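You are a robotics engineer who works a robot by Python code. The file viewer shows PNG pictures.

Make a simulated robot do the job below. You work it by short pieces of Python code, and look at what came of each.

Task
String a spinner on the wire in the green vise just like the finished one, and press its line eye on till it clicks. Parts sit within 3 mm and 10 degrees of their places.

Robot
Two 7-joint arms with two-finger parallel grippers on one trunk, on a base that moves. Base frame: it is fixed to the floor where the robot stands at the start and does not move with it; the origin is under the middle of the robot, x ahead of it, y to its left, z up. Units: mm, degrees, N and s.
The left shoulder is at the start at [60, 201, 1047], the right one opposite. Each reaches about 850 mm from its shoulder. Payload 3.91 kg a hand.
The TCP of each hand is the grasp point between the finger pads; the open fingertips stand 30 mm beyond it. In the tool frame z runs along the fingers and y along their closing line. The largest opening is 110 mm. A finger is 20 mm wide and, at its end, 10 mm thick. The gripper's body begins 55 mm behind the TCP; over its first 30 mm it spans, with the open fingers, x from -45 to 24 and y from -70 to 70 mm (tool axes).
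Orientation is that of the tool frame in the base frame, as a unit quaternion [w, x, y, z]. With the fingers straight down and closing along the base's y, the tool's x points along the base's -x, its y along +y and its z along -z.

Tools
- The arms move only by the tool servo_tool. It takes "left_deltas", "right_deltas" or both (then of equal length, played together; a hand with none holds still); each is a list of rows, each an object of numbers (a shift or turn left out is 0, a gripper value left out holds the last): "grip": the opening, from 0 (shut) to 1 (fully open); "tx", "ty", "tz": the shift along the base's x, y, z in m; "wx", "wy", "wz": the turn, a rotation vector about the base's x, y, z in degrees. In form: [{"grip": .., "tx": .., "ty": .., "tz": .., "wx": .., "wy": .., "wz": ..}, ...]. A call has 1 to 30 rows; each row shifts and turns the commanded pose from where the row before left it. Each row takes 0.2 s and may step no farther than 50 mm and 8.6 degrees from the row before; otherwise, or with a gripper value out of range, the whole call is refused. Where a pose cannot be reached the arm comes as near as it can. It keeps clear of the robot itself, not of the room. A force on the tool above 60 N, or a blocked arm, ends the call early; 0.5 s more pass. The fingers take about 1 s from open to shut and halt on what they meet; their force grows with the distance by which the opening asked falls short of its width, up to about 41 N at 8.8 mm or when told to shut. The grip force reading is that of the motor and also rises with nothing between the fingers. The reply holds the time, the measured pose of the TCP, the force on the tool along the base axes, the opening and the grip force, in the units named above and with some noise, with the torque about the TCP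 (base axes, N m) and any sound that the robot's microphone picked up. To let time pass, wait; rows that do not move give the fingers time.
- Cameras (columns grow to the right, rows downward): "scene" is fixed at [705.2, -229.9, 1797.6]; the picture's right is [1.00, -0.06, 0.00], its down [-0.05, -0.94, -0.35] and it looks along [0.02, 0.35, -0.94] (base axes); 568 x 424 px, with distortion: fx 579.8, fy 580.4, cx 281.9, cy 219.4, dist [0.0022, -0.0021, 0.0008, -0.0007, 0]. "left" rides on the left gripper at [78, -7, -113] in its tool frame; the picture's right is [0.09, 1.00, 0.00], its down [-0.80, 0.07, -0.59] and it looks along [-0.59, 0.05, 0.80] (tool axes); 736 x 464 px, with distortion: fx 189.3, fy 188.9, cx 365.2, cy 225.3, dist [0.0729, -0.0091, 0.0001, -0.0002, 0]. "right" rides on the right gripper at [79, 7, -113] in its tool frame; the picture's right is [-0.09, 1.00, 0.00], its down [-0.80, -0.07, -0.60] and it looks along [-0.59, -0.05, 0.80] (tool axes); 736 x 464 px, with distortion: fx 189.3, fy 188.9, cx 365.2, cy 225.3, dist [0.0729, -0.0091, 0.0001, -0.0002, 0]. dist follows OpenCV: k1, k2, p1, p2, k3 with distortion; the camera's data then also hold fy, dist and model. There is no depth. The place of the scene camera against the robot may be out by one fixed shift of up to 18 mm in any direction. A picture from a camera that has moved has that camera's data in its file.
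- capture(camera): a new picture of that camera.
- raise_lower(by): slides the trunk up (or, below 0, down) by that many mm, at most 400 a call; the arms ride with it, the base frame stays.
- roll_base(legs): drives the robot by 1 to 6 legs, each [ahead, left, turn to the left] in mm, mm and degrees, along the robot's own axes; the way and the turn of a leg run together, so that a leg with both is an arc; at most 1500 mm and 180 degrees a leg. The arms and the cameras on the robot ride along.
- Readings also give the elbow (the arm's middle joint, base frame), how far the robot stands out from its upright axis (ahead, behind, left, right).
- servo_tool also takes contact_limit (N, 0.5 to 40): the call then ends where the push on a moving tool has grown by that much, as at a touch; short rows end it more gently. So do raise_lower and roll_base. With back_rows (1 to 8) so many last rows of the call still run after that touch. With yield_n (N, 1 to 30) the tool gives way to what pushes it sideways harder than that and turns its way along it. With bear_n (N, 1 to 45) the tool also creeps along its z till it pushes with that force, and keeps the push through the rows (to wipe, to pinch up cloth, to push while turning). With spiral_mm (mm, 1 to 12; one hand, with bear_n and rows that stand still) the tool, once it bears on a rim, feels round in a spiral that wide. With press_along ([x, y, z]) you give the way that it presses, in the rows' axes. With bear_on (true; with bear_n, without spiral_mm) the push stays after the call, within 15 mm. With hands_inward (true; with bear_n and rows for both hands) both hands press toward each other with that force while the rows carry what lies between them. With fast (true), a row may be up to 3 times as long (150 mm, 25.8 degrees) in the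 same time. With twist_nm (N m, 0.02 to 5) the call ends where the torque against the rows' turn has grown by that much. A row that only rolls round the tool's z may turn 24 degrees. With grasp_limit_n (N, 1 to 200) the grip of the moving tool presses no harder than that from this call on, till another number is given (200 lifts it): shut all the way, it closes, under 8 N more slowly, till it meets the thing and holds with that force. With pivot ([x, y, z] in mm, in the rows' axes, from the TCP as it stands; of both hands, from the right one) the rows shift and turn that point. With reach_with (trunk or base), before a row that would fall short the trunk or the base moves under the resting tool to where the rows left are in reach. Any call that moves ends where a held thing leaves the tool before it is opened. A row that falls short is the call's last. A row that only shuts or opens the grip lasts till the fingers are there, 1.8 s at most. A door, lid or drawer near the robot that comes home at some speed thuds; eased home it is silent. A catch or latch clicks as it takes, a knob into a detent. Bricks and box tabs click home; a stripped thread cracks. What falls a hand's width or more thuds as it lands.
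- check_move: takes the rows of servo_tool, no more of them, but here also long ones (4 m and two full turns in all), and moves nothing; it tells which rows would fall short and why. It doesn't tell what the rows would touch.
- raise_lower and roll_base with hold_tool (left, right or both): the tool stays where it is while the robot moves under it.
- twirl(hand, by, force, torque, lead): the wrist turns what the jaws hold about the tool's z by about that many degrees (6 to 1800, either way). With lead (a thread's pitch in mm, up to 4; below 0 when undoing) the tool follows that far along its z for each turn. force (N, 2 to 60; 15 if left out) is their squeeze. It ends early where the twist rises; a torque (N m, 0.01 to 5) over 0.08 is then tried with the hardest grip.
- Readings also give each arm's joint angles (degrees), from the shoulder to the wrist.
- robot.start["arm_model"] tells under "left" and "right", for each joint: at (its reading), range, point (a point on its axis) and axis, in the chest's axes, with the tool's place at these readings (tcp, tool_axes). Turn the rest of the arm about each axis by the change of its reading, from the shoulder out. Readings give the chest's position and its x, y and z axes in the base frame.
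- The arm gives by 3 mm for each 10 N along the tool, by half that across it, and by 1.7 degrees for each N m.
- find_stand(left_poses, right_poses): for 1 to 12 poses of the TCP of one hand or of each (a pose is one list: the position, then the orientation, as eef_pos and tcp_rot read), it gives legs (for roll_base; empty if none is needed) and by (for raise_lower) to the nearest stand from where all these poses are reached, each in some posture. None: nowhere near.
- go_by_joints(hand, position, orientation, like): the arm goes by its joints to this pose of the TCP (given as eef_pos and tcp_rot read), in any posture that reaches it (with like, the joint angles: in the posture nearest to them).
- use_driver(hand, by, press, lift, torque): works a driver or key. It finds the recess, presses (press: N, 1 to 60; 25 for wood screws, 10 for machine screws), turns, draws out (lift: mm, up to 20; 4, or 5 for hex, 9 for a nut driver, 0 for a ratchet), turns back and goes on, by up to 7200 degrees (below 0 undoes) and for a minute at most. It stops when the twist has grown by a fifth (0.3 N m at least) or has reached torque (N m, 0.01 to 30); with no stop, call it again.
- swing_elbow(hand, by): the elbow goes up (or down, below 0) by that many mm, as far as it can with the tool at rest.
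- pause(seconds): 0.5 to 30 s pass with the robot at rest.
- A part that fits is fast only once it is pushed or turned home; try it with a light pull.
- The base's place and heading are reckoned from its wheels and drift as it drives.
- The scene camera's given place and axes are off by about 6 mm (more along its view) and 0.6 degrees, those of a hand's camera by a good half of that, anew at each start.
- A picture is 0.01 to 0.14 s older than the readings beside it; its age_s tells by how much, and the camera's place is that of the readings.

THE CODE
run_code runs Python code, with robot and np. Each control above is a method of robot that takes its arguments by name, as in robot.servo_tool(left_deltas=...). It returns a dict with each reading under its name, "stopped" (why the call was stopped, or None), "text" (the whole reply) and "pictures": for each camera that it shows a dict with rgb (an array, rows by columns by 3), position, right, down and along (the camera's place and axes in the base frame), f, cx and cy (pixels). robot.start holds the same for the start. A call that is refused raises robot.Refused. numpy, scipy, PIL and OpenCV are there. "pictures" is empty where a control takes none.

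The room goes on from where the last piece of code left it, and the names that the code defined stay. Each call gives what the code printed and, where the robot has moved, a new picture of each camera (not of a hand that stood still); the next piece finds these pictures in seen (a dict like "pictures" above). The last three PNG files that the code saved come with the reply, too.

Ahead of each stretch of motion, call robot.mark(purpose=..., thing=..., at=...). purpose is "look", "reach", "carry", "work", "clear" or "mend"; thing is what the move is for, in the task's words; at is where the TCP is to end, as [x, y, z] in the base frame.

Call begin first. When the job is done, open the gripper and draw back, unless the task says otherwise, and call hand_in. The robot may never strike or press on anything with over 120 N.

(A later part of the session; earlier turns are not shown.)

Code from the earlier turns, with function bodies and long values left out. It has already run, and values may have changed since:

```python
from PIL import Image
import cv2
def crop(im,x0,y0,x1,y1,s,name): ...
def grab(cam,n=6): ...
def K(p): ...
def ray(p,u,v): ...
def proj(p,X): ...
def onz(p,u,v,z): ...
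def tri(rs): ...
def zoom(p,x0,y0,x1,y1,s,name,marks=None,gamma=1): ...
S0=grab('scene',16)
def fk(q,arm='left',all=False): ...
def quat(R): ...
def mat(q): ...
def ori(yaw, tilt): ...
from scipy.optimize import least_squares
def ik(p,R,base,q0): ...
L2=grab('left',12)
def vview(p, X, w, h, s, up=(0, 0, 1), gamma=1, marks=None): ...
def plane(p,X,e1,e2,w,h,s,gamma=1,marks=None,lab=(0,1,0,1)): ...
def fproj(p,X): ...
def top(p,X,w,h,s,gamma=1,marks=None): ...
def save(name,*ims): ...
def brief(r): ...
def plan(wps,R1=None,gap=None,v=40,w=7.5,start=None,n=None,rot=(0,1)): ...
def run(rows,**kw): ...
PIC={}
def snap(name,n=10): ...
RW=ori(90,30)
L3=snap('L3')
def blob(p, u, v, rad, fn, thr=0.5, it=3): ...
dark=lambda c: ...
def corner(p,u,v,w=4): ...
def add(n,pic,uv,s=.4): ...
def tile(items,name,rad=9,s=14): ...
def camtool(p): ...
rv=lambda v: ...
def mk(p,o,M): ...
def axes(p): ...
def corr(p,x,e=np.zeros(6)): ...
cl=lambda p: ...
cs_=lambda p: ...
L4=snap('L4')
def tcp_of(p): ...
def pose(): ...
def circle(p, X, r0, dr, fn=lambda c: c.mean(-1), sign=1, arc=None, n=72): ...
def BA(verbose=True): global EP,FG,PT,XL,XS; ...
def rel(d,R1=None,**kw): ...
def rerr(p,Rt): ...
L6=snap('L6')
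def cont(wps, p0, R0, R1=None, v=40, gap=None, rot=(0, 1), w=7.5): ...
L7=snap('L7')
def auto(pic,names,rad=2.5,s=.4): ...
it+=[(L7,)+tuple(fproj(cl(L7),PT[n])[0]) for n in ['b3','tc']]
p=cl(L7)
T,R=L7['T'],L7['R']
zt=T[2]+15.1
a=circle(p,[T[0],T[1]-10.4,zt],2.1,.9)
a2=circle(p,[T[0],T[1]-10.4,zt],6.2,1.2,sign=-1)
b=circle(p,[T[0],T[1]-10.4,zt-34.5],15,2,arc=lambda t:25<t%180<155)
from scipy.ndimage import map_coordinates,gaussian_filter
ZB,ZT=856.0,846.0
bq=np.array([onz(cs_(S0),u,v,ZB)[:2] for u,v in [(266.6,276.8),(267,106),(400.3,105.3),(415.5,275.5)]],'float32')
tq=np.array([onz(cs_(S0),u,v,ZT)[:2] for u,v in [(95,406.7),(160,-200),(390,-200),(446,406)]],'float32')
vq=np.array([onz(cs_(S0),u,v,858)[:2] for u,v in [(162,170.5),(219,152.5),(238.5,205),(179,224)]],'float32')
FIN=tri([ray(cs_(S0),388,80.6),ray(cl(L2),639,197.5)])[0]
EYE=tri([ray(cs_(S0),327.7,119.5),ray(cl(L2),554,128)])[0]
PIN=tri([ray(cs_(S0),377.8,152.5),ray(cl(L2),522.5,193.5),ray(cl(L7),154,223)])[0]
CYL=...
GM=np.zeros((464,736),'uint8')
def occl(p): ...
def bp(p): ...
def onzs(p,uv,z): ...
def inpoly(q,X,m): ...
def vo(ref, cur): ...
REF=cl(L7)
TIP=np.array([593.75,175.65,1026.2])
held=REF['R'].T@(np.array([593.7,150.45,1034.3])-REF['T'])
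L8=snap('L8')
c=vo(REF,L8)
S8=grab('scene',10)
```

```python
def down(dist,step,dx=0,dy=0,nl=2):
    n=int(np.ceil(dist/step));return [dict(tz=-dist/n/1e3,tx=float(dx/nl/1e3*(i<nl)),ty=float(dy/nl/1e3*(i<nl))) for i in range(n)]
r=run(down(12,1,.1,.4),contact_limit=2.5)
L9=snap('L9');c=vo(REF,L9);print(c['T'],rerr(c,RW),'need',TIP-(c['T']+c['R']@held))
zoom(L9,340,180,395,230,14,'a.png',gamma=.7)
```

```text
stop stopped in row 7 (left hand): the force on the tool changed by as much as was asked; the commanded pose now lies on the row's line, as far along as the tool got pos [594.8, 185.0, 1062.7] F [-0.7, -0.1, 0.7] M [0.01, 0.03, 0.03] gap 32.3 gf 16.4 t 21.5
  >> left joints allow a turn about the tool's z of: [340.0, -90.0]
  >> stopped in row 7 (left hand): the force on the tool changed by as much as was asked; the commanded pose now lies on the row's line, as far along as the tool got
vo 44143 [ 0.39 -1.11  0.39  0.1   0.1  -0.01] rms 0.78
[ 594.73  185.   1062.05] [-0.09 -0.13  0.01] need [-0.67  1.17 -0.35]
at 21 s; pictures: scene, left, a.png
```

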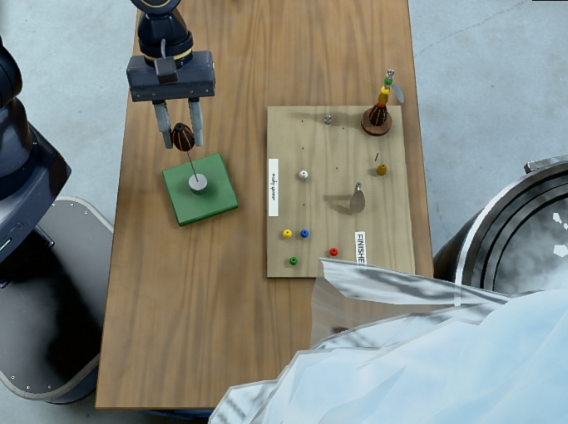

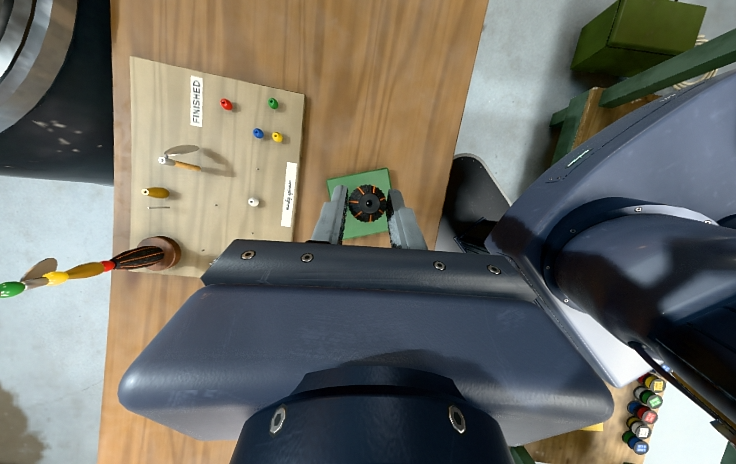

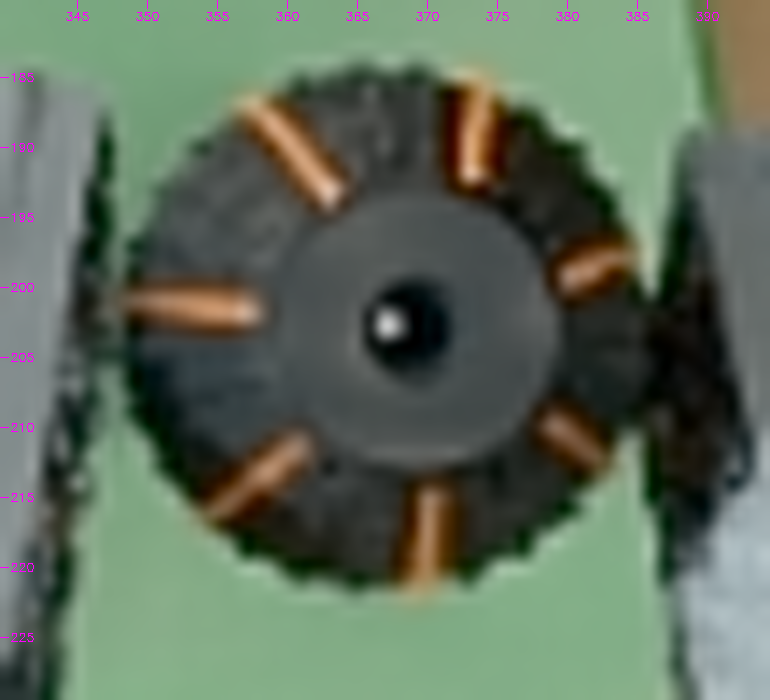

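```python
def look(name='cur'):
    global c
    p=snap(name,6);c=vo(REF,p);n=TIP-(c['T']+c['R']@held);print('T',c['T'],'rot',rerr(c,RW),'need',n);return n
r=run([dict(tx=-.00035,ty=.0006,tz=.0005),dict(tx=-.00035,ty=.0006)])
n=look();zoom(c,340,180,395,230,14,'a.png',gamma=.7);print(r['left_joint angles'],r['chest position'])
```

```text
stop None pos [593.4, 185.4, 1061.2] F [0.1, 0.5, 0.5] M [0.01, 0.0, 0.01] gap 32.3 gf 16.2 t 22.1
  >> left joints allow a turn about the tool's z of: [340.0, -90.0]
vo 44572 [ 0.77  1.5  -0.33  0.14  0.03 -0.03] rms 0.84
T [ 593.73  186.42 1061.53] rot [-0.1  -0.13 -0.02] need [ 0.34 -0.24  0.16]
[17.8, -8.0, -24.6, 119.9, 15.5, 52.0, 84.2] [108.2, 176.9, 1096.0]
at 22 s; pictures: scene, a.png
```

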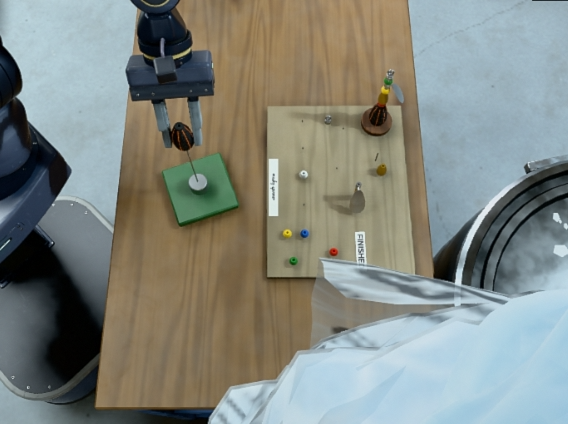

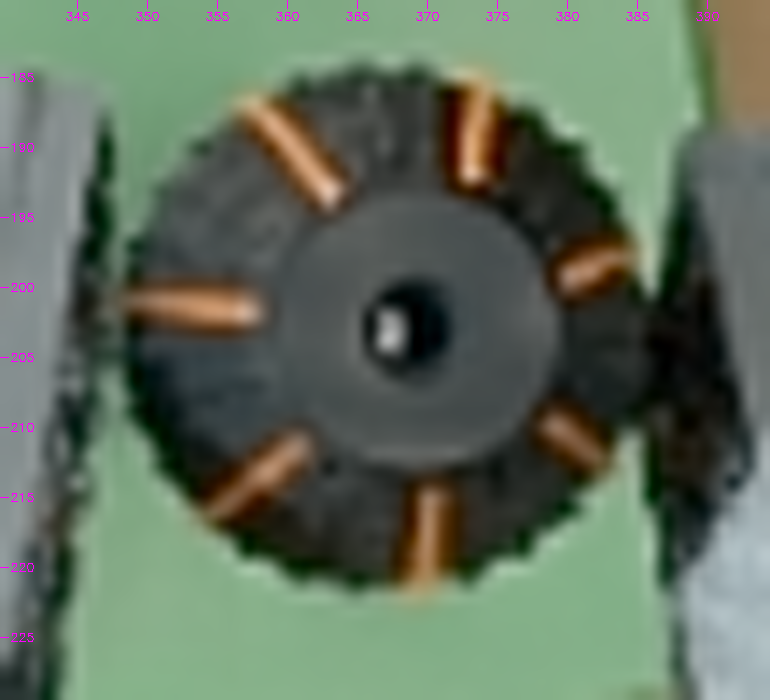

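```python
r=run(down(4,1,.1,0)+down(16,2),contact_limit=3)
n=look();zoom(c,340,180,395,230,14,'a.png',gamma=.7)
```

```text
stop stopped in row 4 (left hand): the force on the tool changed by as much as was asked; the commanded pose now lies on the row's line, as far along as the tool got pos [593.9, 185.6, 1061.1] F [-0.8, -1.0, 0.8] M [-0.07, 0.01, 0.0] gap 32.3 gf 15.8 t 23.4
  >> left joints allow a turn about the tool's z of: [340.0, -90.0]
  >> stopped in row 4 (left hand): the force on the tool changed by as much as was asked; the commanded pose now lies on the row's line, as far along as the tool got
vo 44599 [ 0.77  1.58 -0.32  0.12  0.02 -0.01] rms 0.83
T [ 594.18  186.73 1061.43] rot [-0.18 -0.11 -0.01] need [-0.11 -0.51  0.24]
at 23 s; pictures: scene, a.png
```

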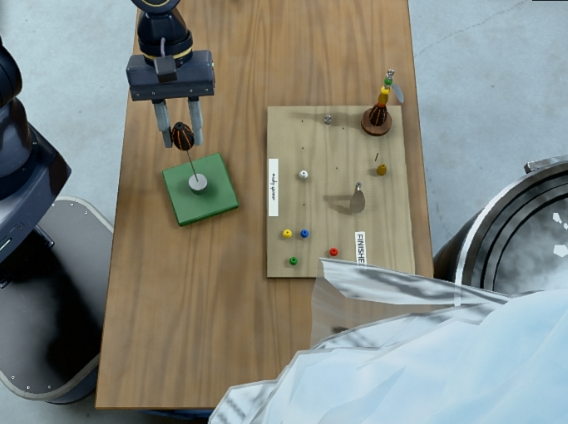

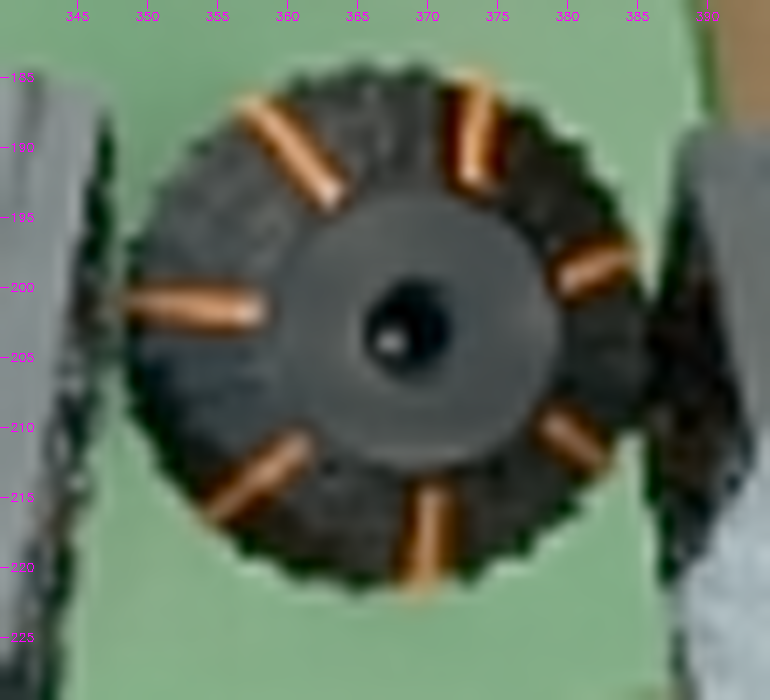

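```python
L10=PIC['cur']
ims=[]
for p in [L6,L7,L8,L9,L10]:
    zoom(p,363,198,375,209,18,'t.tmp.bmp');ims.append(np.array(Image.open('t.tmp.bmp')))
    g=p['rgb'][200:207,365:371,1];print(g.round().astype(int))
save('a.png',*ims)
# wire width
for p,P0 in [(L2,[594.1,175,1015]),(L3,[594.1,175,960]),(L4,[594.1,175,893])]:
    pass
save('b.png',vview(cl(L2),[594.1,175,1015],14,40,20),vview(cl(L4),[594.1,175,895],14,40,20),vview(cl(L3),[594.1,175,975],14,40,20))
S10=grab('scene',12);save('c.png',vview(cs_(S10),[594.1,175,1030],60,150,7),vview(cs_(S0),[594.1,175,1030],60,150,7))
```

```text
[[72 75 53 26 22 30]
 [75 59 20 12  7 10]
 [80 20  7  0  0  4]
 [86 13  2  0  0  7]
 [89 21  4  1  2  5]
 [86 58 11  5  3  7]
 [78 81 43 24 26 28]]
[[ 56  59  38  14  10  15]
 [ 59  45  11   4   3   7]
 [ 62  17  64  31   1   4]
 [ 66  19 126  66   2   4]
 [ 69  18  92  60   3   3]
 [ 68  35  18  15   2   5]
 [ 59  60  32  14  18  21]]
[[ 54  58  36  13   9  14]
 [ 56  40  11   2   2   6]
 [ 60  17 108  53   0   3]
 [ 64  13 136 100   5   3]
 [ 68  11  92  86   2   3]
 [ 67  32  24  26   3   7]
 [ 60  62  30  14  19  23]]
[[ 54  57  35  13   9  15]
 [ 56  39  12   2   2   5]
 [ 59  17 110  53   0   3]
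 [ 63  21 165  88   3   3]
 [ 69   8  19   6   0   2]
 [ 67  36   5   4   4   7]
 [ 60  61  34  15  20  23]]
[[55 58 45 14  9 14]
 [57 44 13  2  4  7]
 [61 14  2  0  0  3]
 [66  7 22 20  0  4]
 [69 14 83 64  2  2]
 [66 31 19 19  4  7]
 [60 61 31 15 17 23]]
at 23 s; pictures: a.png, b.png, c.png
```

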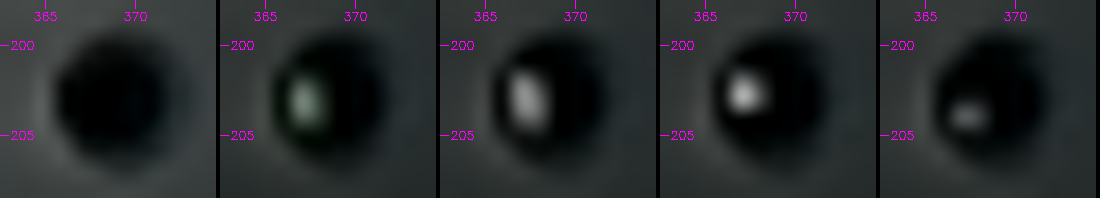

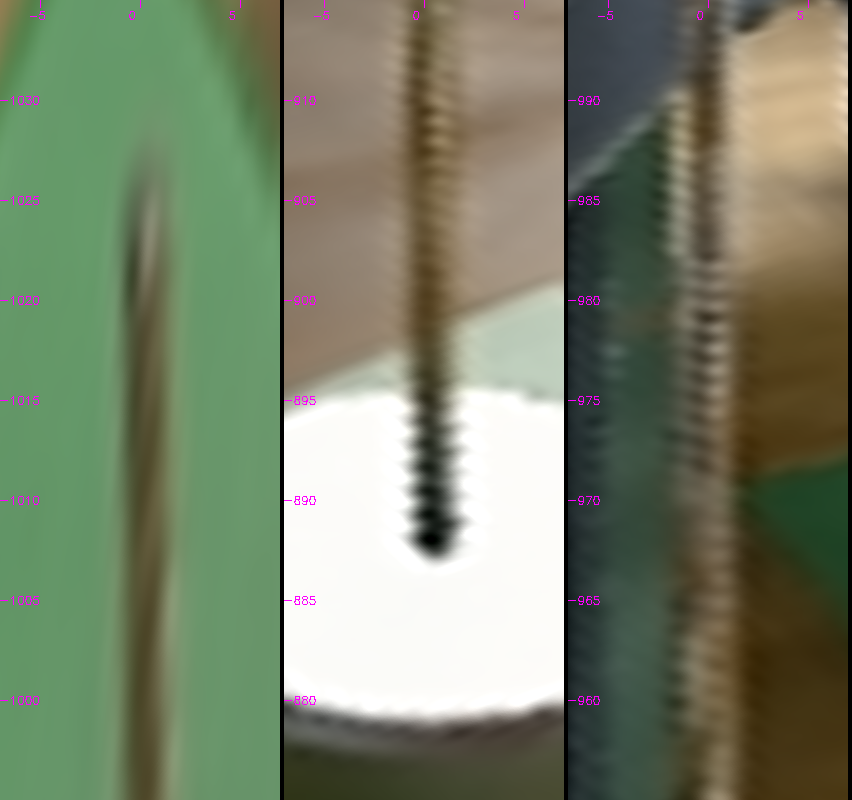

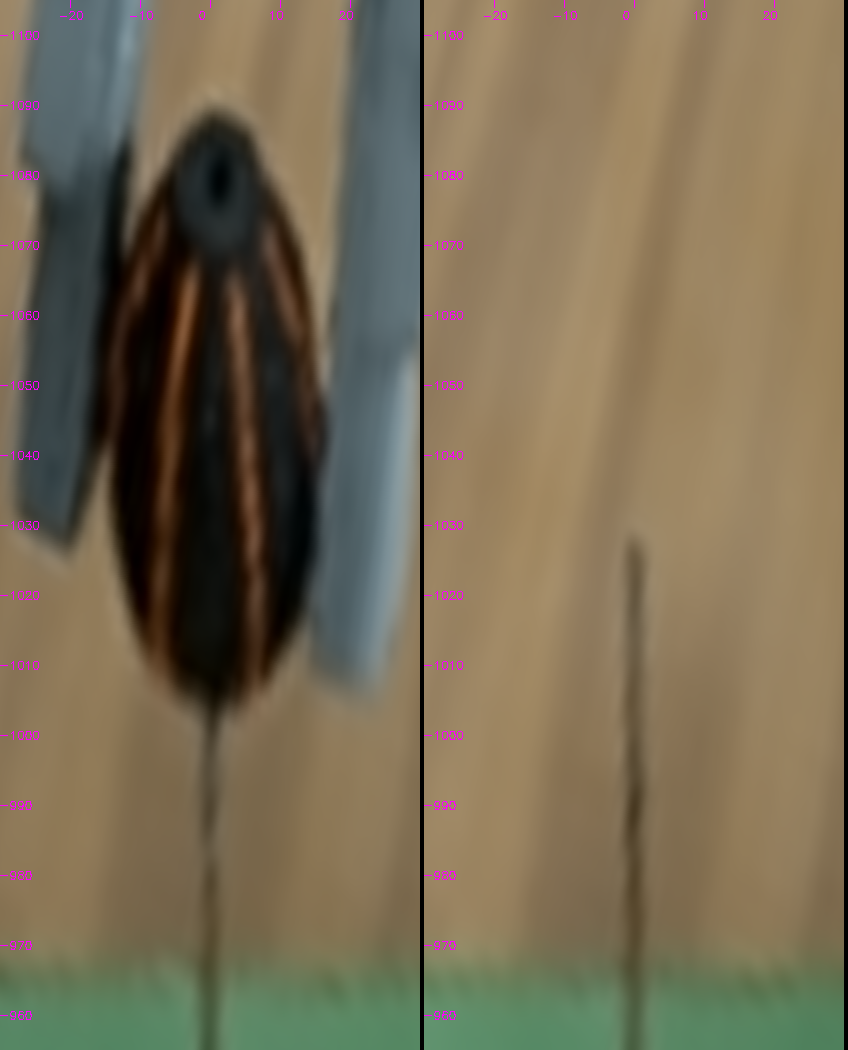

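```python
r=run([dict(tx=-.0004,ty=-.0003,tz=.0003),dict(tx=-.0004,ty=-.0003)]+down(4,.8)+down(16,2),contact_limit=3)
n=look();zoom(c,340,180,395,230,14,'a.png',gamma=.7);print(c['rgb'][200:207,365:371,1].round().astype(int))
```

```text
stop None pos [594.7, 185.4, 1041.3] F [-0.4, -1.3, 0.0] M [0.05, 0.0, -0.01] gap 32.3 gf 16.2 t 26.6
  >> left joints allow a turn about the tool's z of: [330.0, -90.0]
vo 40490 [ 0.16  0.32 -0.2   0.09  0.13 -0.01] rms 0.97
T [ 593.89  185.74 1041.57] rot [-0.05 -0.1   0.05] need [ 0.18  0.41 20.13]
[[53 55 44 15  5  9]
 [55 44 16  5  4  8]
 [60 16  8  3  2  4]
 [64 12  1  6  2  4]
 [70 15  1  2  2  3]
 [68 36  8  5  6  4]
 [61 62 28 14 14 19]]
at 27 s; pictures: scene, left, a.png
```

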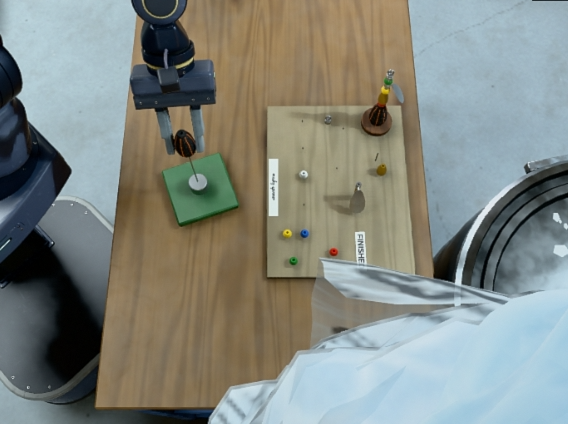

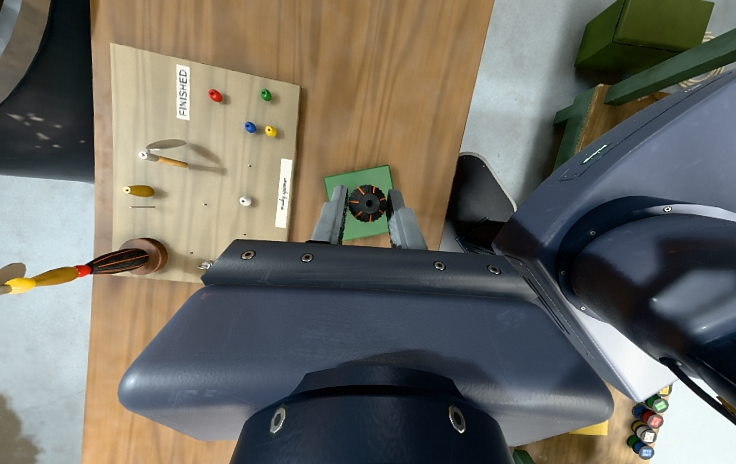

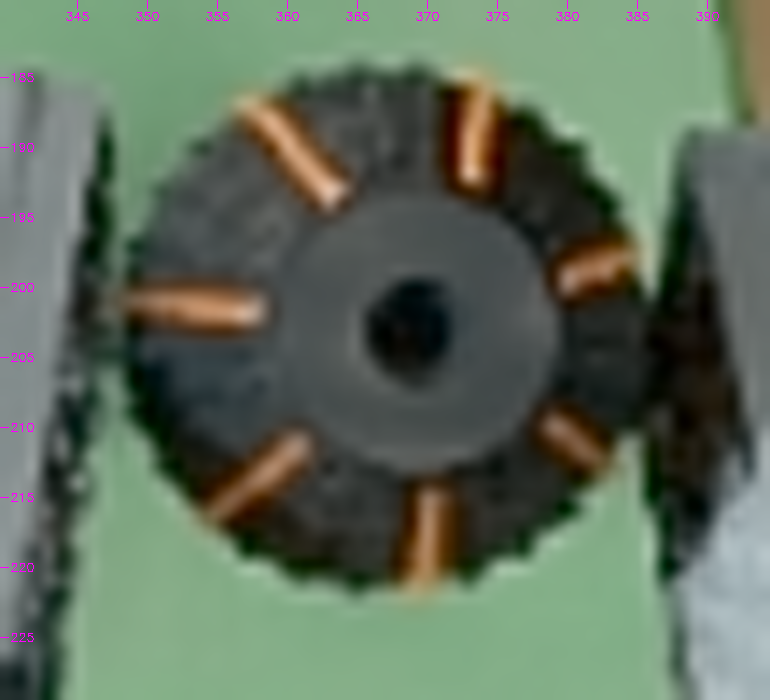

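```python
r=run(down(45,5,-.1,0),contact_limit=6)
n=look('L11');zoom(c,340,180,395,230,14,'a.png',gamma=.7,marks=fproj(c,[TIP]));c11=c
```

```text
stop None pos [594.3, 186.7, 996.9] F [1.2, -0.4, 0.5] M [0.01, 0.0, 0.03] gap 32.3 gf 16.3 t 28.9
  >> left joints allow a turn about the tool's z of: [240.0, -100.0]
vo 31623 [ 1.66  0.33  1.26 -0.02 -0.01 -0.05] rms 1.44
T [593.53 186.27 997.25] rot [-0.11 -0.13  0.04] need [ 0.52 -0.09 64.44]
at 29 s; pictures: scene, left, a.png
```

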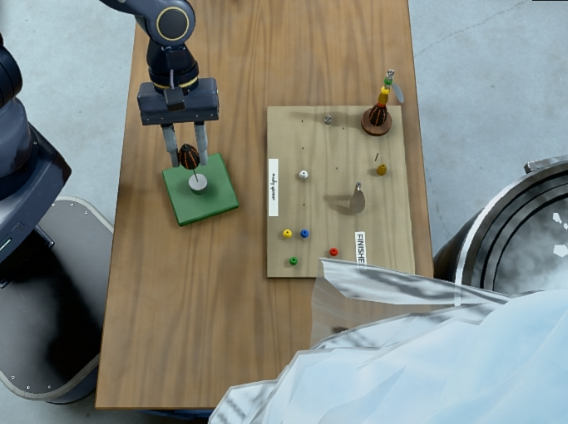

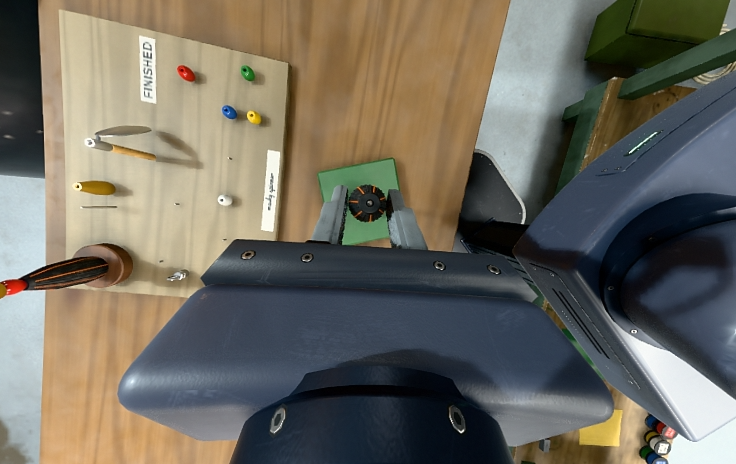

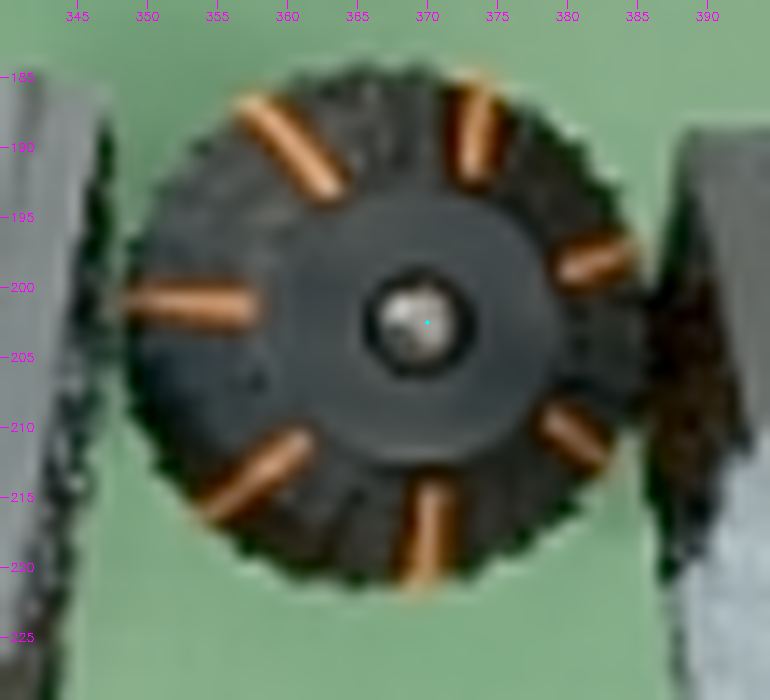

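```python
r=run(down(65,5,.2,0)+down(5,2.5)+down(8,1),contact_limit=4)
n=look('L12');zoom(c,330,170,405,240,12,'a.png',gamma=.7,marks=fproj(c,[TIP]));c12=c
```

```text
stop stopped in row 20 (left hand): the force on the tool changed by as much as was asked; the commanded pose now lies on the row's line, as far along as the tool got pos [592.6, 186.6, 924.3] F [-0.6, 0.4, 0.5] M [0.01, -0.04, -0.04] gap 32.3 gf 16.1 t 33.3
  >> left joints allow a turn about the tool's z of: [320.0, -140.0]
  >> stopped in row 20 (left hand): the force on the tool changed by as much as was asked; the commanded pose now lies on the row's line, as far along as the tool got
vo 14480 [-0.05 -0.61 -0.86 -0.07  0.01 -0.04] rms 2.98
T [593.89 186.32 924.14] rot [-0.13 -0.09 -0.  ] need [  0.2   -0.12 137.54]
at 33 s; pictures: scene, left, a.png
```

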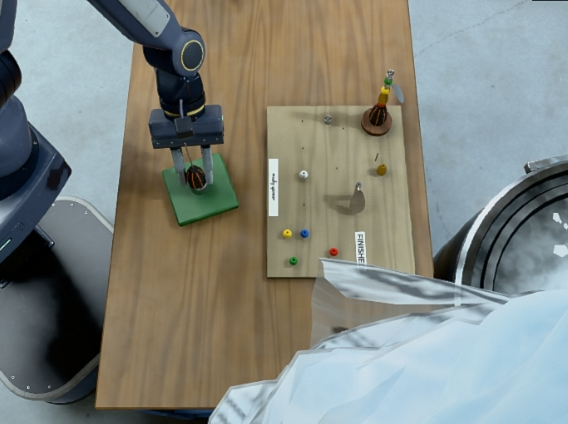

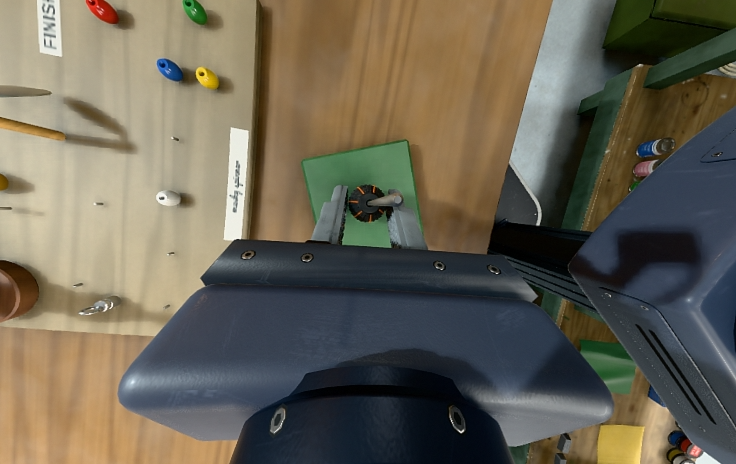

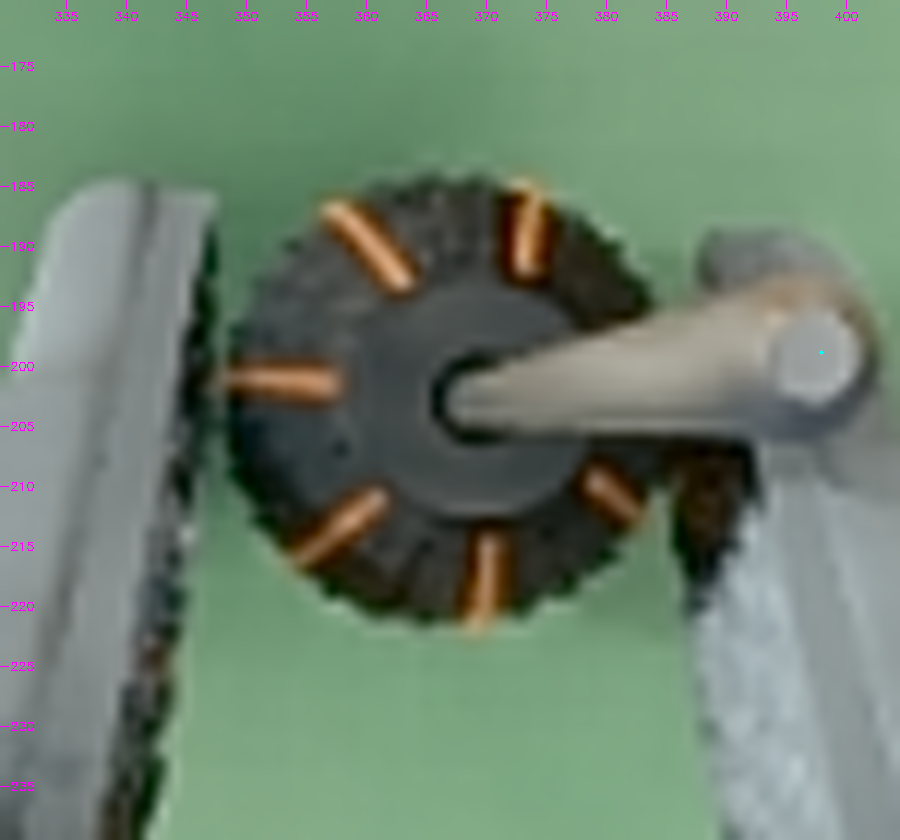

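```python
TIP=np.array([593.8,175.65,1026.0])
T=c12['T'];R=c12['R']
robot.mark(purpose='clear',thing='spinner skirt',at=list(T-55*RW[:,2]))
r=run([{'grip':44/110}])
GB=np.array([-5.3,0,25.8])
red=np.array([814.8,39.3,862.3]);tgt=red+[0,0,22]-RW@GB
rows=[dict(zip(['tx','ty','tz'],map(float,-RW[:,2]*d/1e3))) for d in [6,16,28]]
p1=T-50*RW[:,2]
rows2=cont([p1+[25,12,20],[700,190,990],[790,85,945],tgt],p1,R,RW);rows2[2]['grip']=26/110
r=run(rows)
robot.mark(purpose='reach',thing='red bead',at=list(red-RW@GB))
r=run(rows2)
L13=snap('L13');REFB=corr(L4,XL,EP['L4']);c=vo(REFB,L13);print(c['T'],tgt,rerr(c,RW))
redf=lambda c:c[...,1]/(c[...,0]+20)
print(circle(c,red,7,2,fn=redf),circle(c,red+[0,0,6],1.8,.8,fn=lambda c:c[...,0]))
save('a.png',top(c,red,60,50,12))
save('b.png',vview(c12,[*PT['yellow'][:2],863],24,30,14),vview(c12,[*PT['blue'][:2],863],24,30,14),vview(c12,[*EYE[:2],868],24,40,14),vview(c11,[*EYE[:2],868],24,40,14))
```

```text
stop None pos [593.6, 186.4, 924.3] F [0.7, -0.7, 0.0] M [0.01, 0.0, 0.02] gap 44.1 gf 0.0 t 34.1
  >> left_mean force: [0.06, 0.09, 0.0]
  >> right_mean force: [0.07, -0.11, -0.42]
  >> left joints allow a turn about the tool's z of: [320.0, -140.0]
stop None pos [593.6, 211.9, 966.6] F [0.6, -0.1, -0.8] M [-0.03, 0.03, -0.01] gap 44.1 gf 0.0 t 35.2
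  >> left joints allow a turn about the tool's z of: [230.0, -120.0]
stop None pos [814.0, 46.7, 909.6] F [0.2, 0.2, -0.9] M [0.02, -0.04, -0.01] gap 25.4 gf 0.1 t 38.4
  >> left joints allow a turn about the tool's z of: [300.0, -100.0]
vo 68019 [ 0.86  0.68 -0.54  0.07  0.08 -0.24] rms 4.06
[813.75  47.45 910.19] [814.8   47.61 909.29] [ 0.16 -0.02 -0.1 ]
(array([815.05,  39.12, 862.3 ]), np.float64(6.8), 0.05) (array([814.57,  39.35, 868.3 ]), np.float64(1.8), 0.11)
at 38 s; pictures: scene, left, a.png, b.png
```

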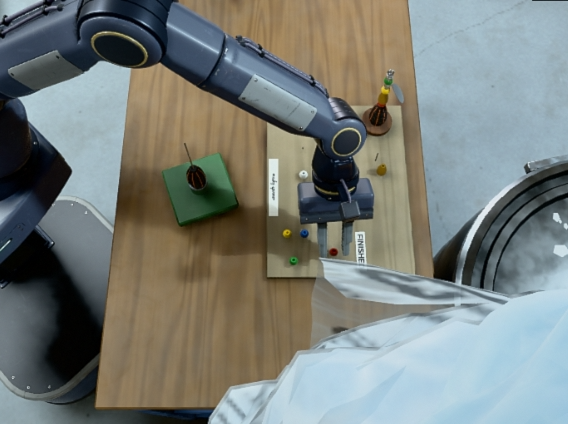

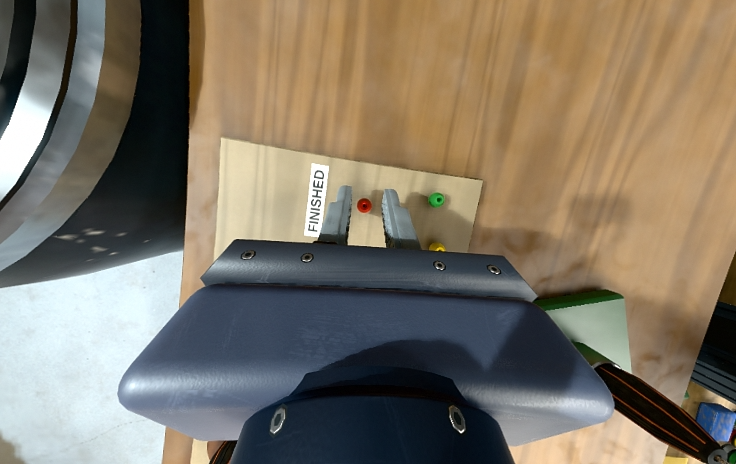

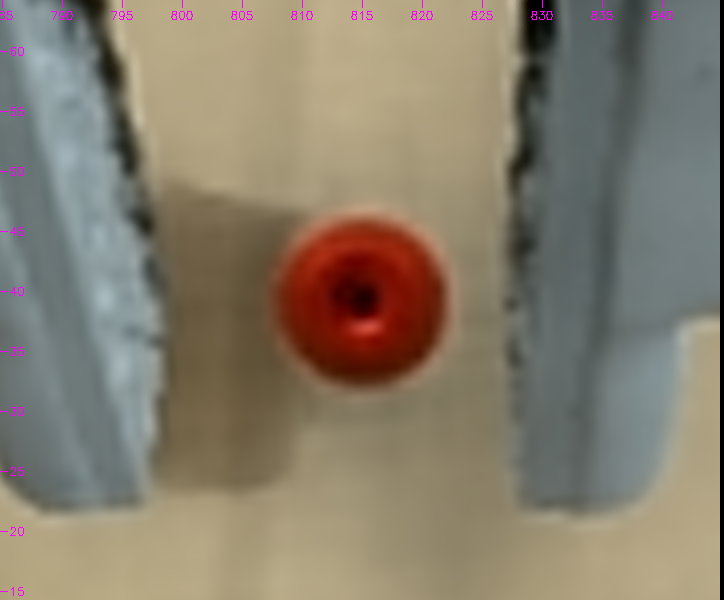

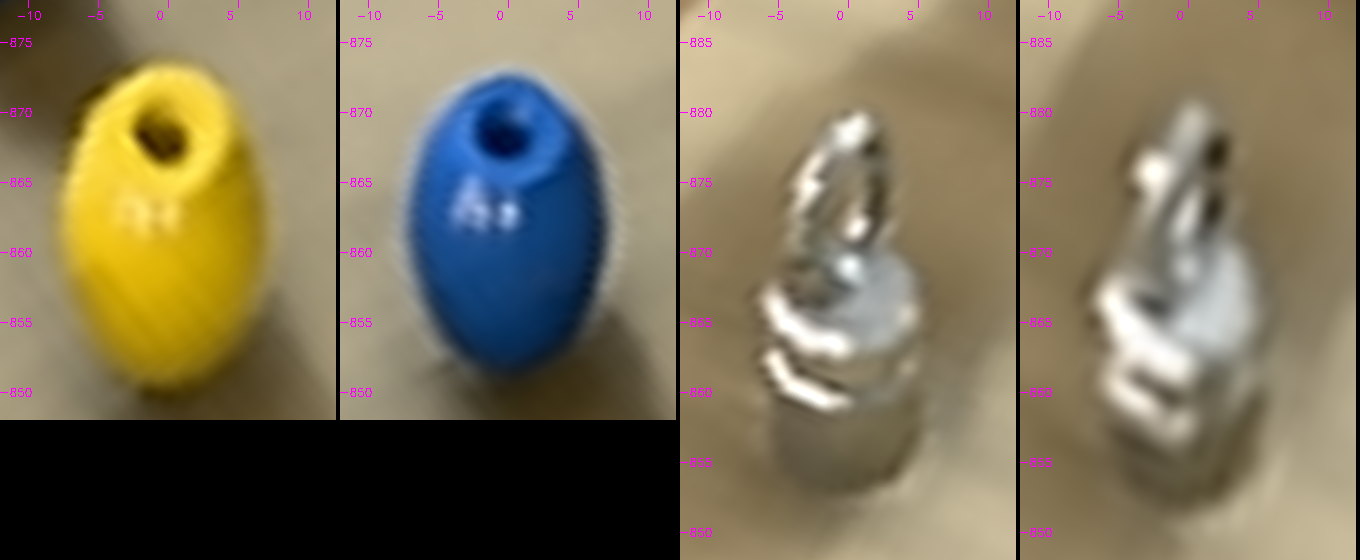

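```python
r=run([dict(tx=.0006,tz=-.004),dict(tx=.0006,tz=-.005),dict(tz=-.005),dict(tz=-.004),dict(tz=-.0025),dict(tz=-.0013),dict(tz=-.0008)],contact_limit=4)
p=snap('L14');c=vo(REFB,p);print(c['T'],rerr(c,RW))
a=circle(c,red,7,2,fn=redf);print(a,c['R'].T@(a[0]-c['T']))
save('a.png',top(c,red,60,50,12))
```

```text
stop stopped in row 7 (left hand): the force on the tool changed by as much as was asked; the commanded pose now lies on the row's line, as far along as the tool got pos [815.9, 47.4, 890.8] F [1.1, 0.1, 0.7] M [0.0, -0.01, 0.01] gap 25.4 gf 0.0 t 40.3
  >> left joints allow a turn about the tool's z of: [300.0, -100.0]
  >> stopped in row 7 (left hand): the force on the tool changed by as much as was asked; the commanded pose now lies on the row's line, as far along as the tool got
vo 63904 [ 0.35 -0.55 -0.83  0.04  0.12 -0.1 ] rms 4.87
[815.66  47.4  889.71] [ 0.15  0.04 -0.12]
(array([815.01,  39.06, 862.3 ]), np.float64(6.64), 0.1) [-6.4   0.61 27.93]
at 40 s; pictures: scene, left, a.png
```

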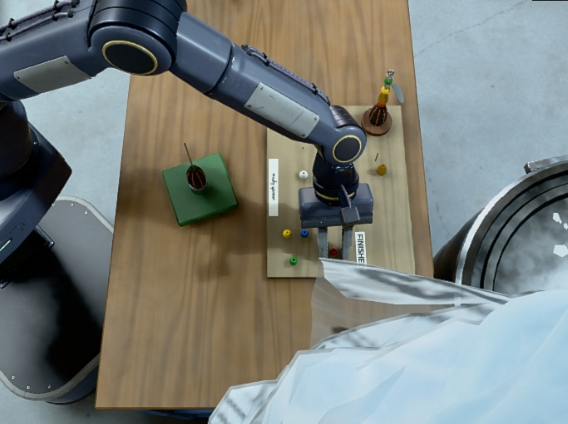

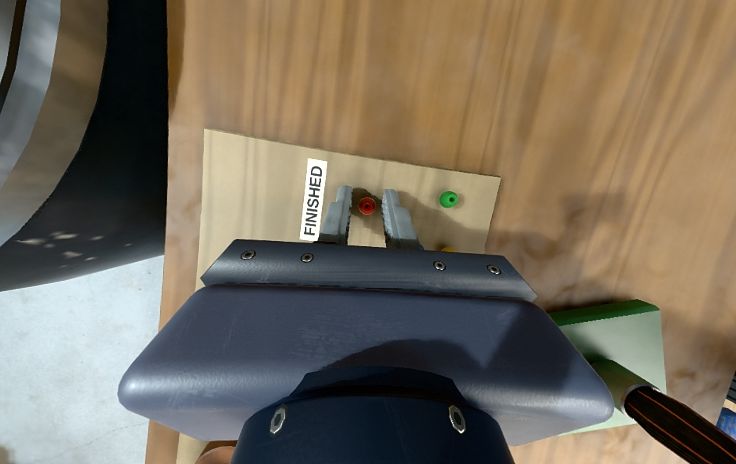

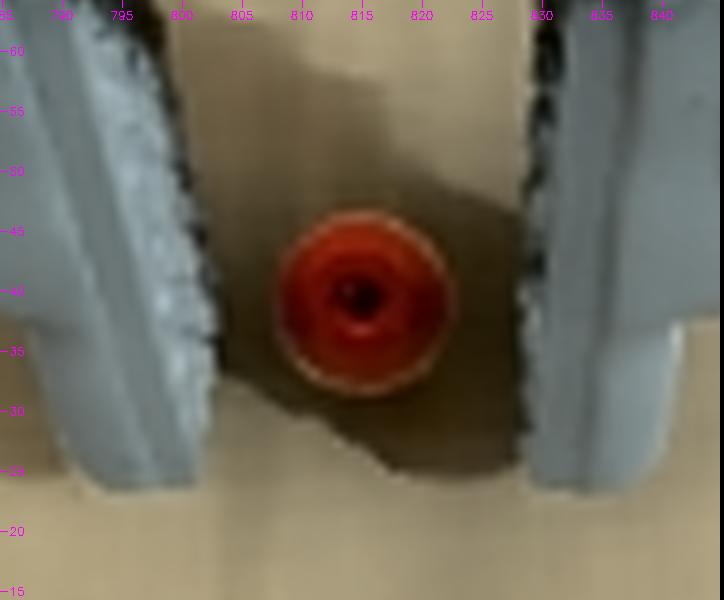

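```python
r=run([dict(tx=-.0004,tz=.0006),{'grip':0}],grasp_limit_n=16)
p=snap('L15');c=vo(REFB,p);c15=c;print(c['T'],rerr(c,RW))
a=circle(c,red,7,2,fn=redf);print(a,c['R'].T@(a[0]-c['T']))
save('a.png',top(c,red,60,50,12))
```

```text
stop None pos [814.5, 48.1, 890.7] F [-0.9, -0.4, 1.0] M [-0.04, -0.02, 0.02] gap 14.3 gf 14.3 t 41.7
  >> left joints allow a turn about the tool's z of: [300.0, -100.0]
vo 64082 [ 0.42  0.07 -1.18 -0.    0.08  0.01] rms 4.81
[815.27  47.9  890.54] [ 0.14 -0.22 -0.09]
(array([815.07,  40.05, 862.3 ]), np.float64(6.7), 0.18) [-7.25  0.3  28.4 ]
at 42 s; pictures: scene, left, a.png
```

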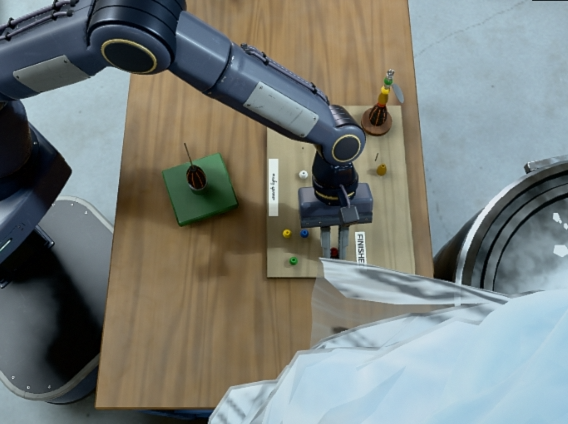

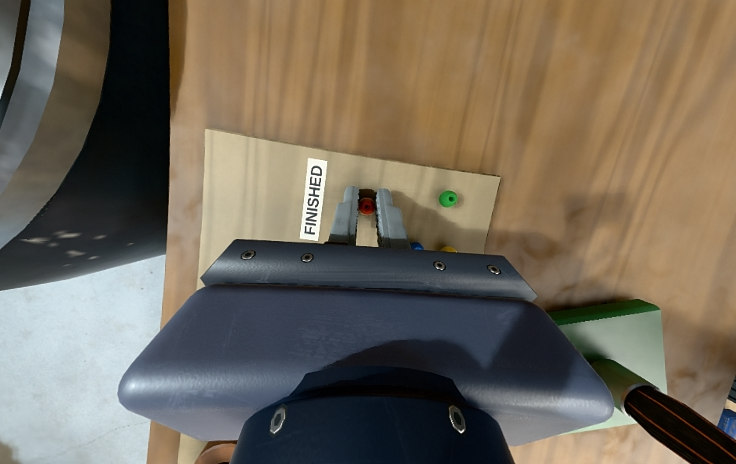

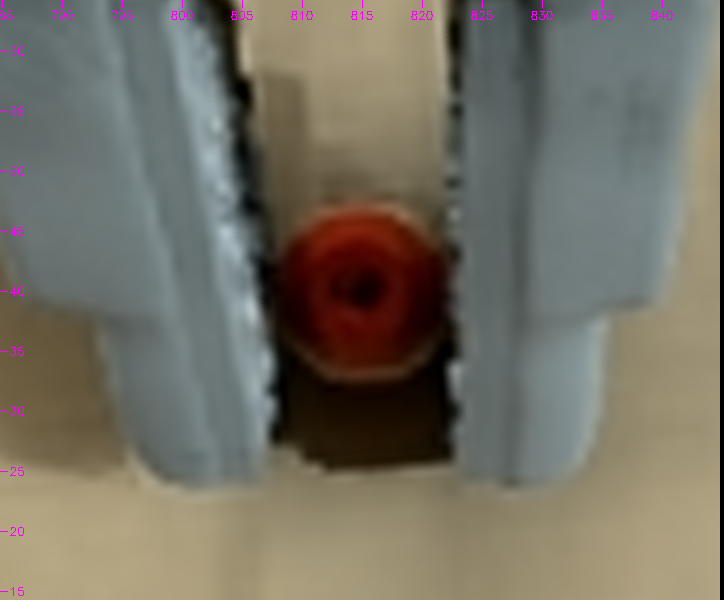

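```python
robot.mark(purpose='carry',thing='red bead',at=[594,183.5,973])
T,R=c['T'],c['R']
rows=[{'tz':d/1e3} for d in [2,5,11]]
tgt=[593.8,169.5,1065.5]
rows+=cont([T+[-10,5,60],[720,105,1040],[650,145,1066],tgt],T+[0,0,18],R,RW)
r=run(rows)
p=snap('L16');c=vo(REF,p);c16=c;print(c['T'],rerr(c,RW))
g=c['T']+c['R']@[-7.25,.3,28.4]
a=circle(c,g,6.9,1.5,fn=redf,arc=lambda t:30<t%180<150);print(a,c['R'].T@(a[0]-c['T']))
b=circle(c,g,1.6,.9,fn=lambda c:c[...,1],sign=-1);print(b)
save('a.png',top(c,[g[0],g[1]+5,g[2]],30,36,20,marks=[a[0]]),top(c,[g[0],g[1]+5,1025],30,36,20,marks=[TIP]))
```

```text
stop None pos [594.4, 169.6, 1066.1] F [0.2, 0.5, 0.5] M [0.01, 0.01, 0.01] gap 14.3 gf 15.0 t 45.0
  >> left joints allow a turn about the tool's z of: [340.0, -80.0]
vo 48075 [ 0.28 -0.51 -0.36  0.14  0.08 -0.02] rms 0.82
[ 593.33  169.6  1065.16] [ 0.16 -0.05  0.21]
(array([ 593.13,  161.5 , 1036.91]), np.float64(6.85), 0.05) [-7.02  0.25 28.53]
(array([ 592.77,  161.27, 1036.91]), np.float64(2.09), 0.07)
at 45 s; pictures: scene, left, a.png
```

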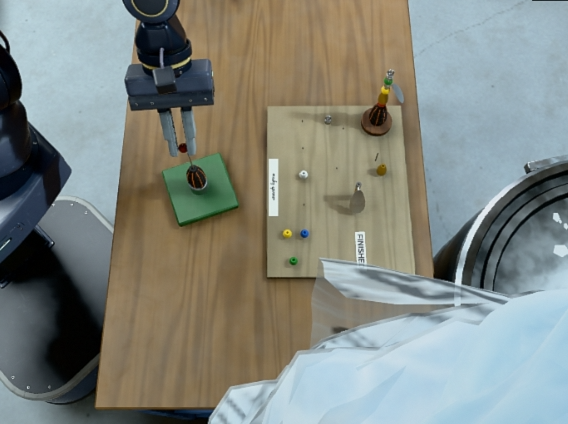

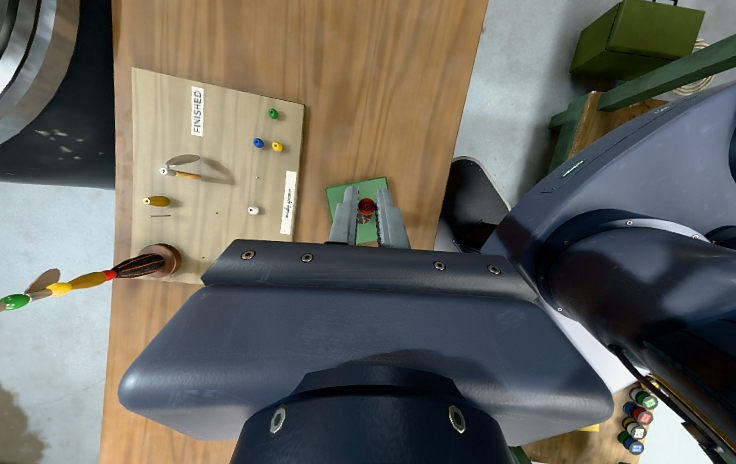

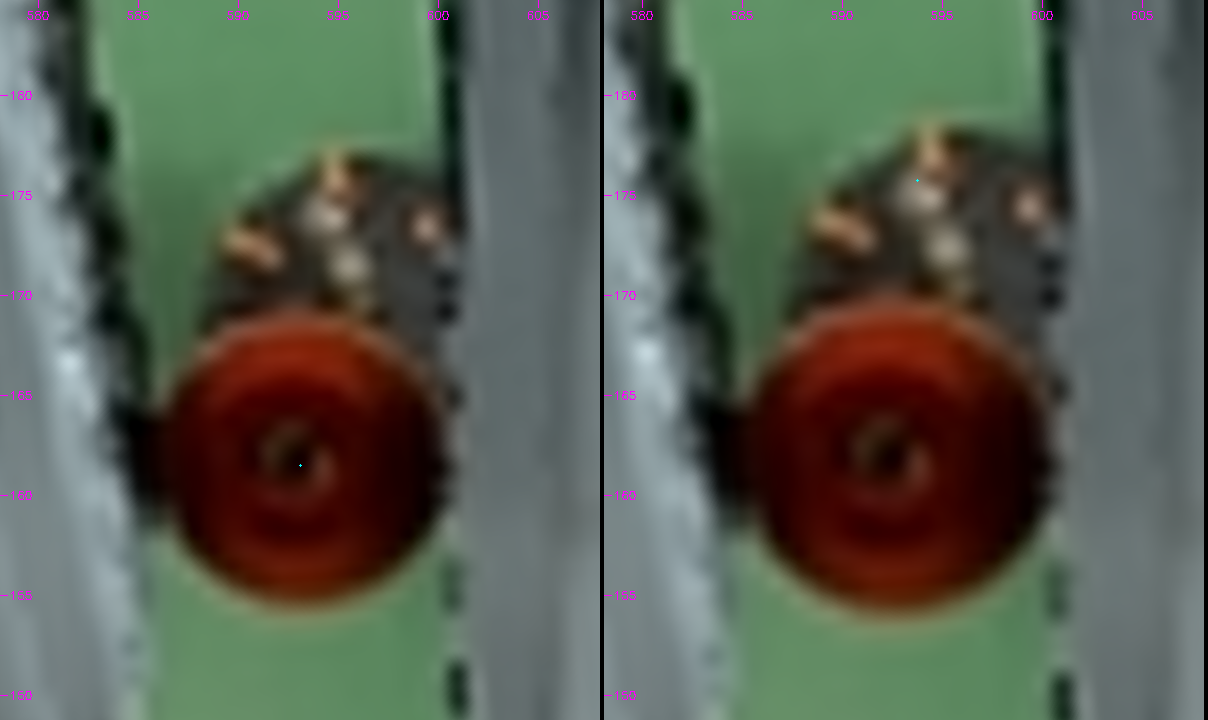

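```python
TIP=np.array([593.7,175.4,1024.8])
held=c['R'].T@(np.array([593.0,161.45,c['T'][2]-35.0])-c['T'])
r=run([dict(tx=.7*k/1e3,ty=13.95*k/1e3,tz=-z/1e3) for k,z in [(.25,.4),(.45,.8),(.25,1),(.05,1)]])
n=look();save('a.png',top(c,TIP,30,30,20,marks=[TIP],gamma=.7))
```

```text
stop None pos [594.3, 183.6, 1061.8] F [-0.2, -0.8, -0.2] M [-0.01, -0.02, -0.01] gap 14.3 gf 14.8 t 46.2
  >> left joints allow a turn about the tool's z of: [340.0, -90.0]
vo 44838 [-0.66  1.22 -0.49  0.08 -0.05  0.08] rms 0.82
T [ 594.14  183.13 1062.65] rot [ 0.15 -0.05  0.18] need [-0.11  0.43 -2.85]
at 46 s; pictures: scene, left, a.png
```

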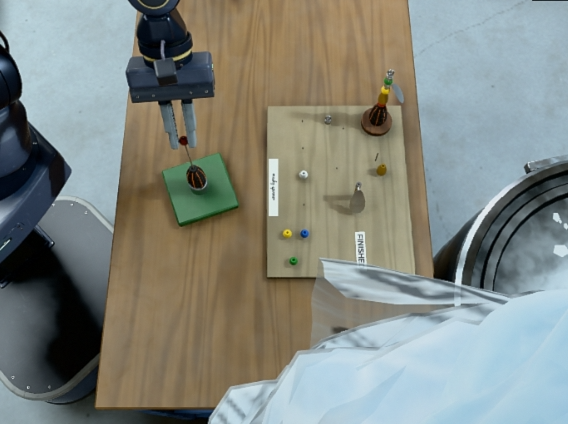

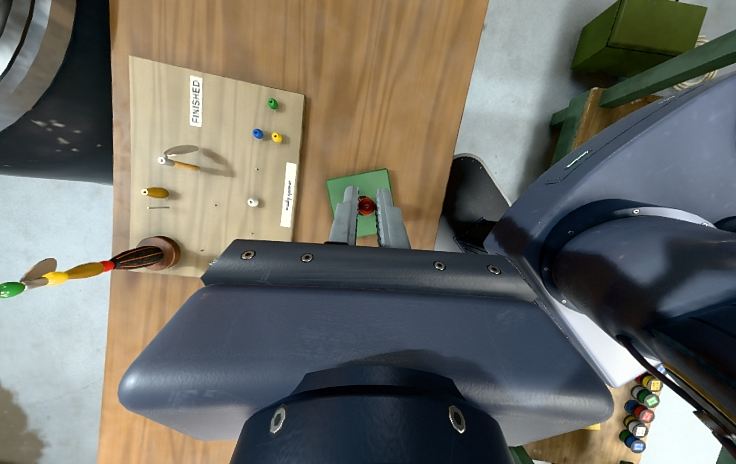

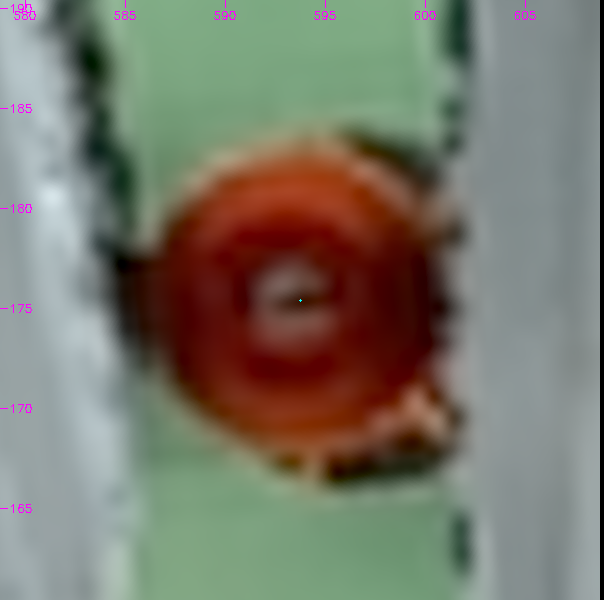

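```python
r=run(down(6,1,-.2,.25)+down(12,2),contact_limit=3)
n=look();save('a.png',top(c,TIP,30,30,20,marks=[TIP],gamma=.7))
```

```text
stop stopped in row 7 (left hand): the force on the tool changed by as much as was asked; the commanded pose now lies on the row's line, as far along as the tool got pos [594.7, 183.3, 1058.3] F [0.2, 1.1, 0.0] M [0.03, -0.01, 0.0] gap 14.3 gf 14.0 t 48.0
  >> left joints allow a turn about the tool's z of: [340.0, -90.0]
  >> stopped in row 7 (left hand): the force on the tool changed by as much as was asked; the commanded pose now lies on the row's line, as far along as the tool got
vo 43875 [ 0.07  0.48 -0.48  0.19  0.02 -0.09] rms 0.89
T [ 594.22  183.17 1057.83] rot [ 0.17 -0.07  0.21] need [-0.2   0.38  1.97]
at 48 s; pictures: scene, left, a.png
```

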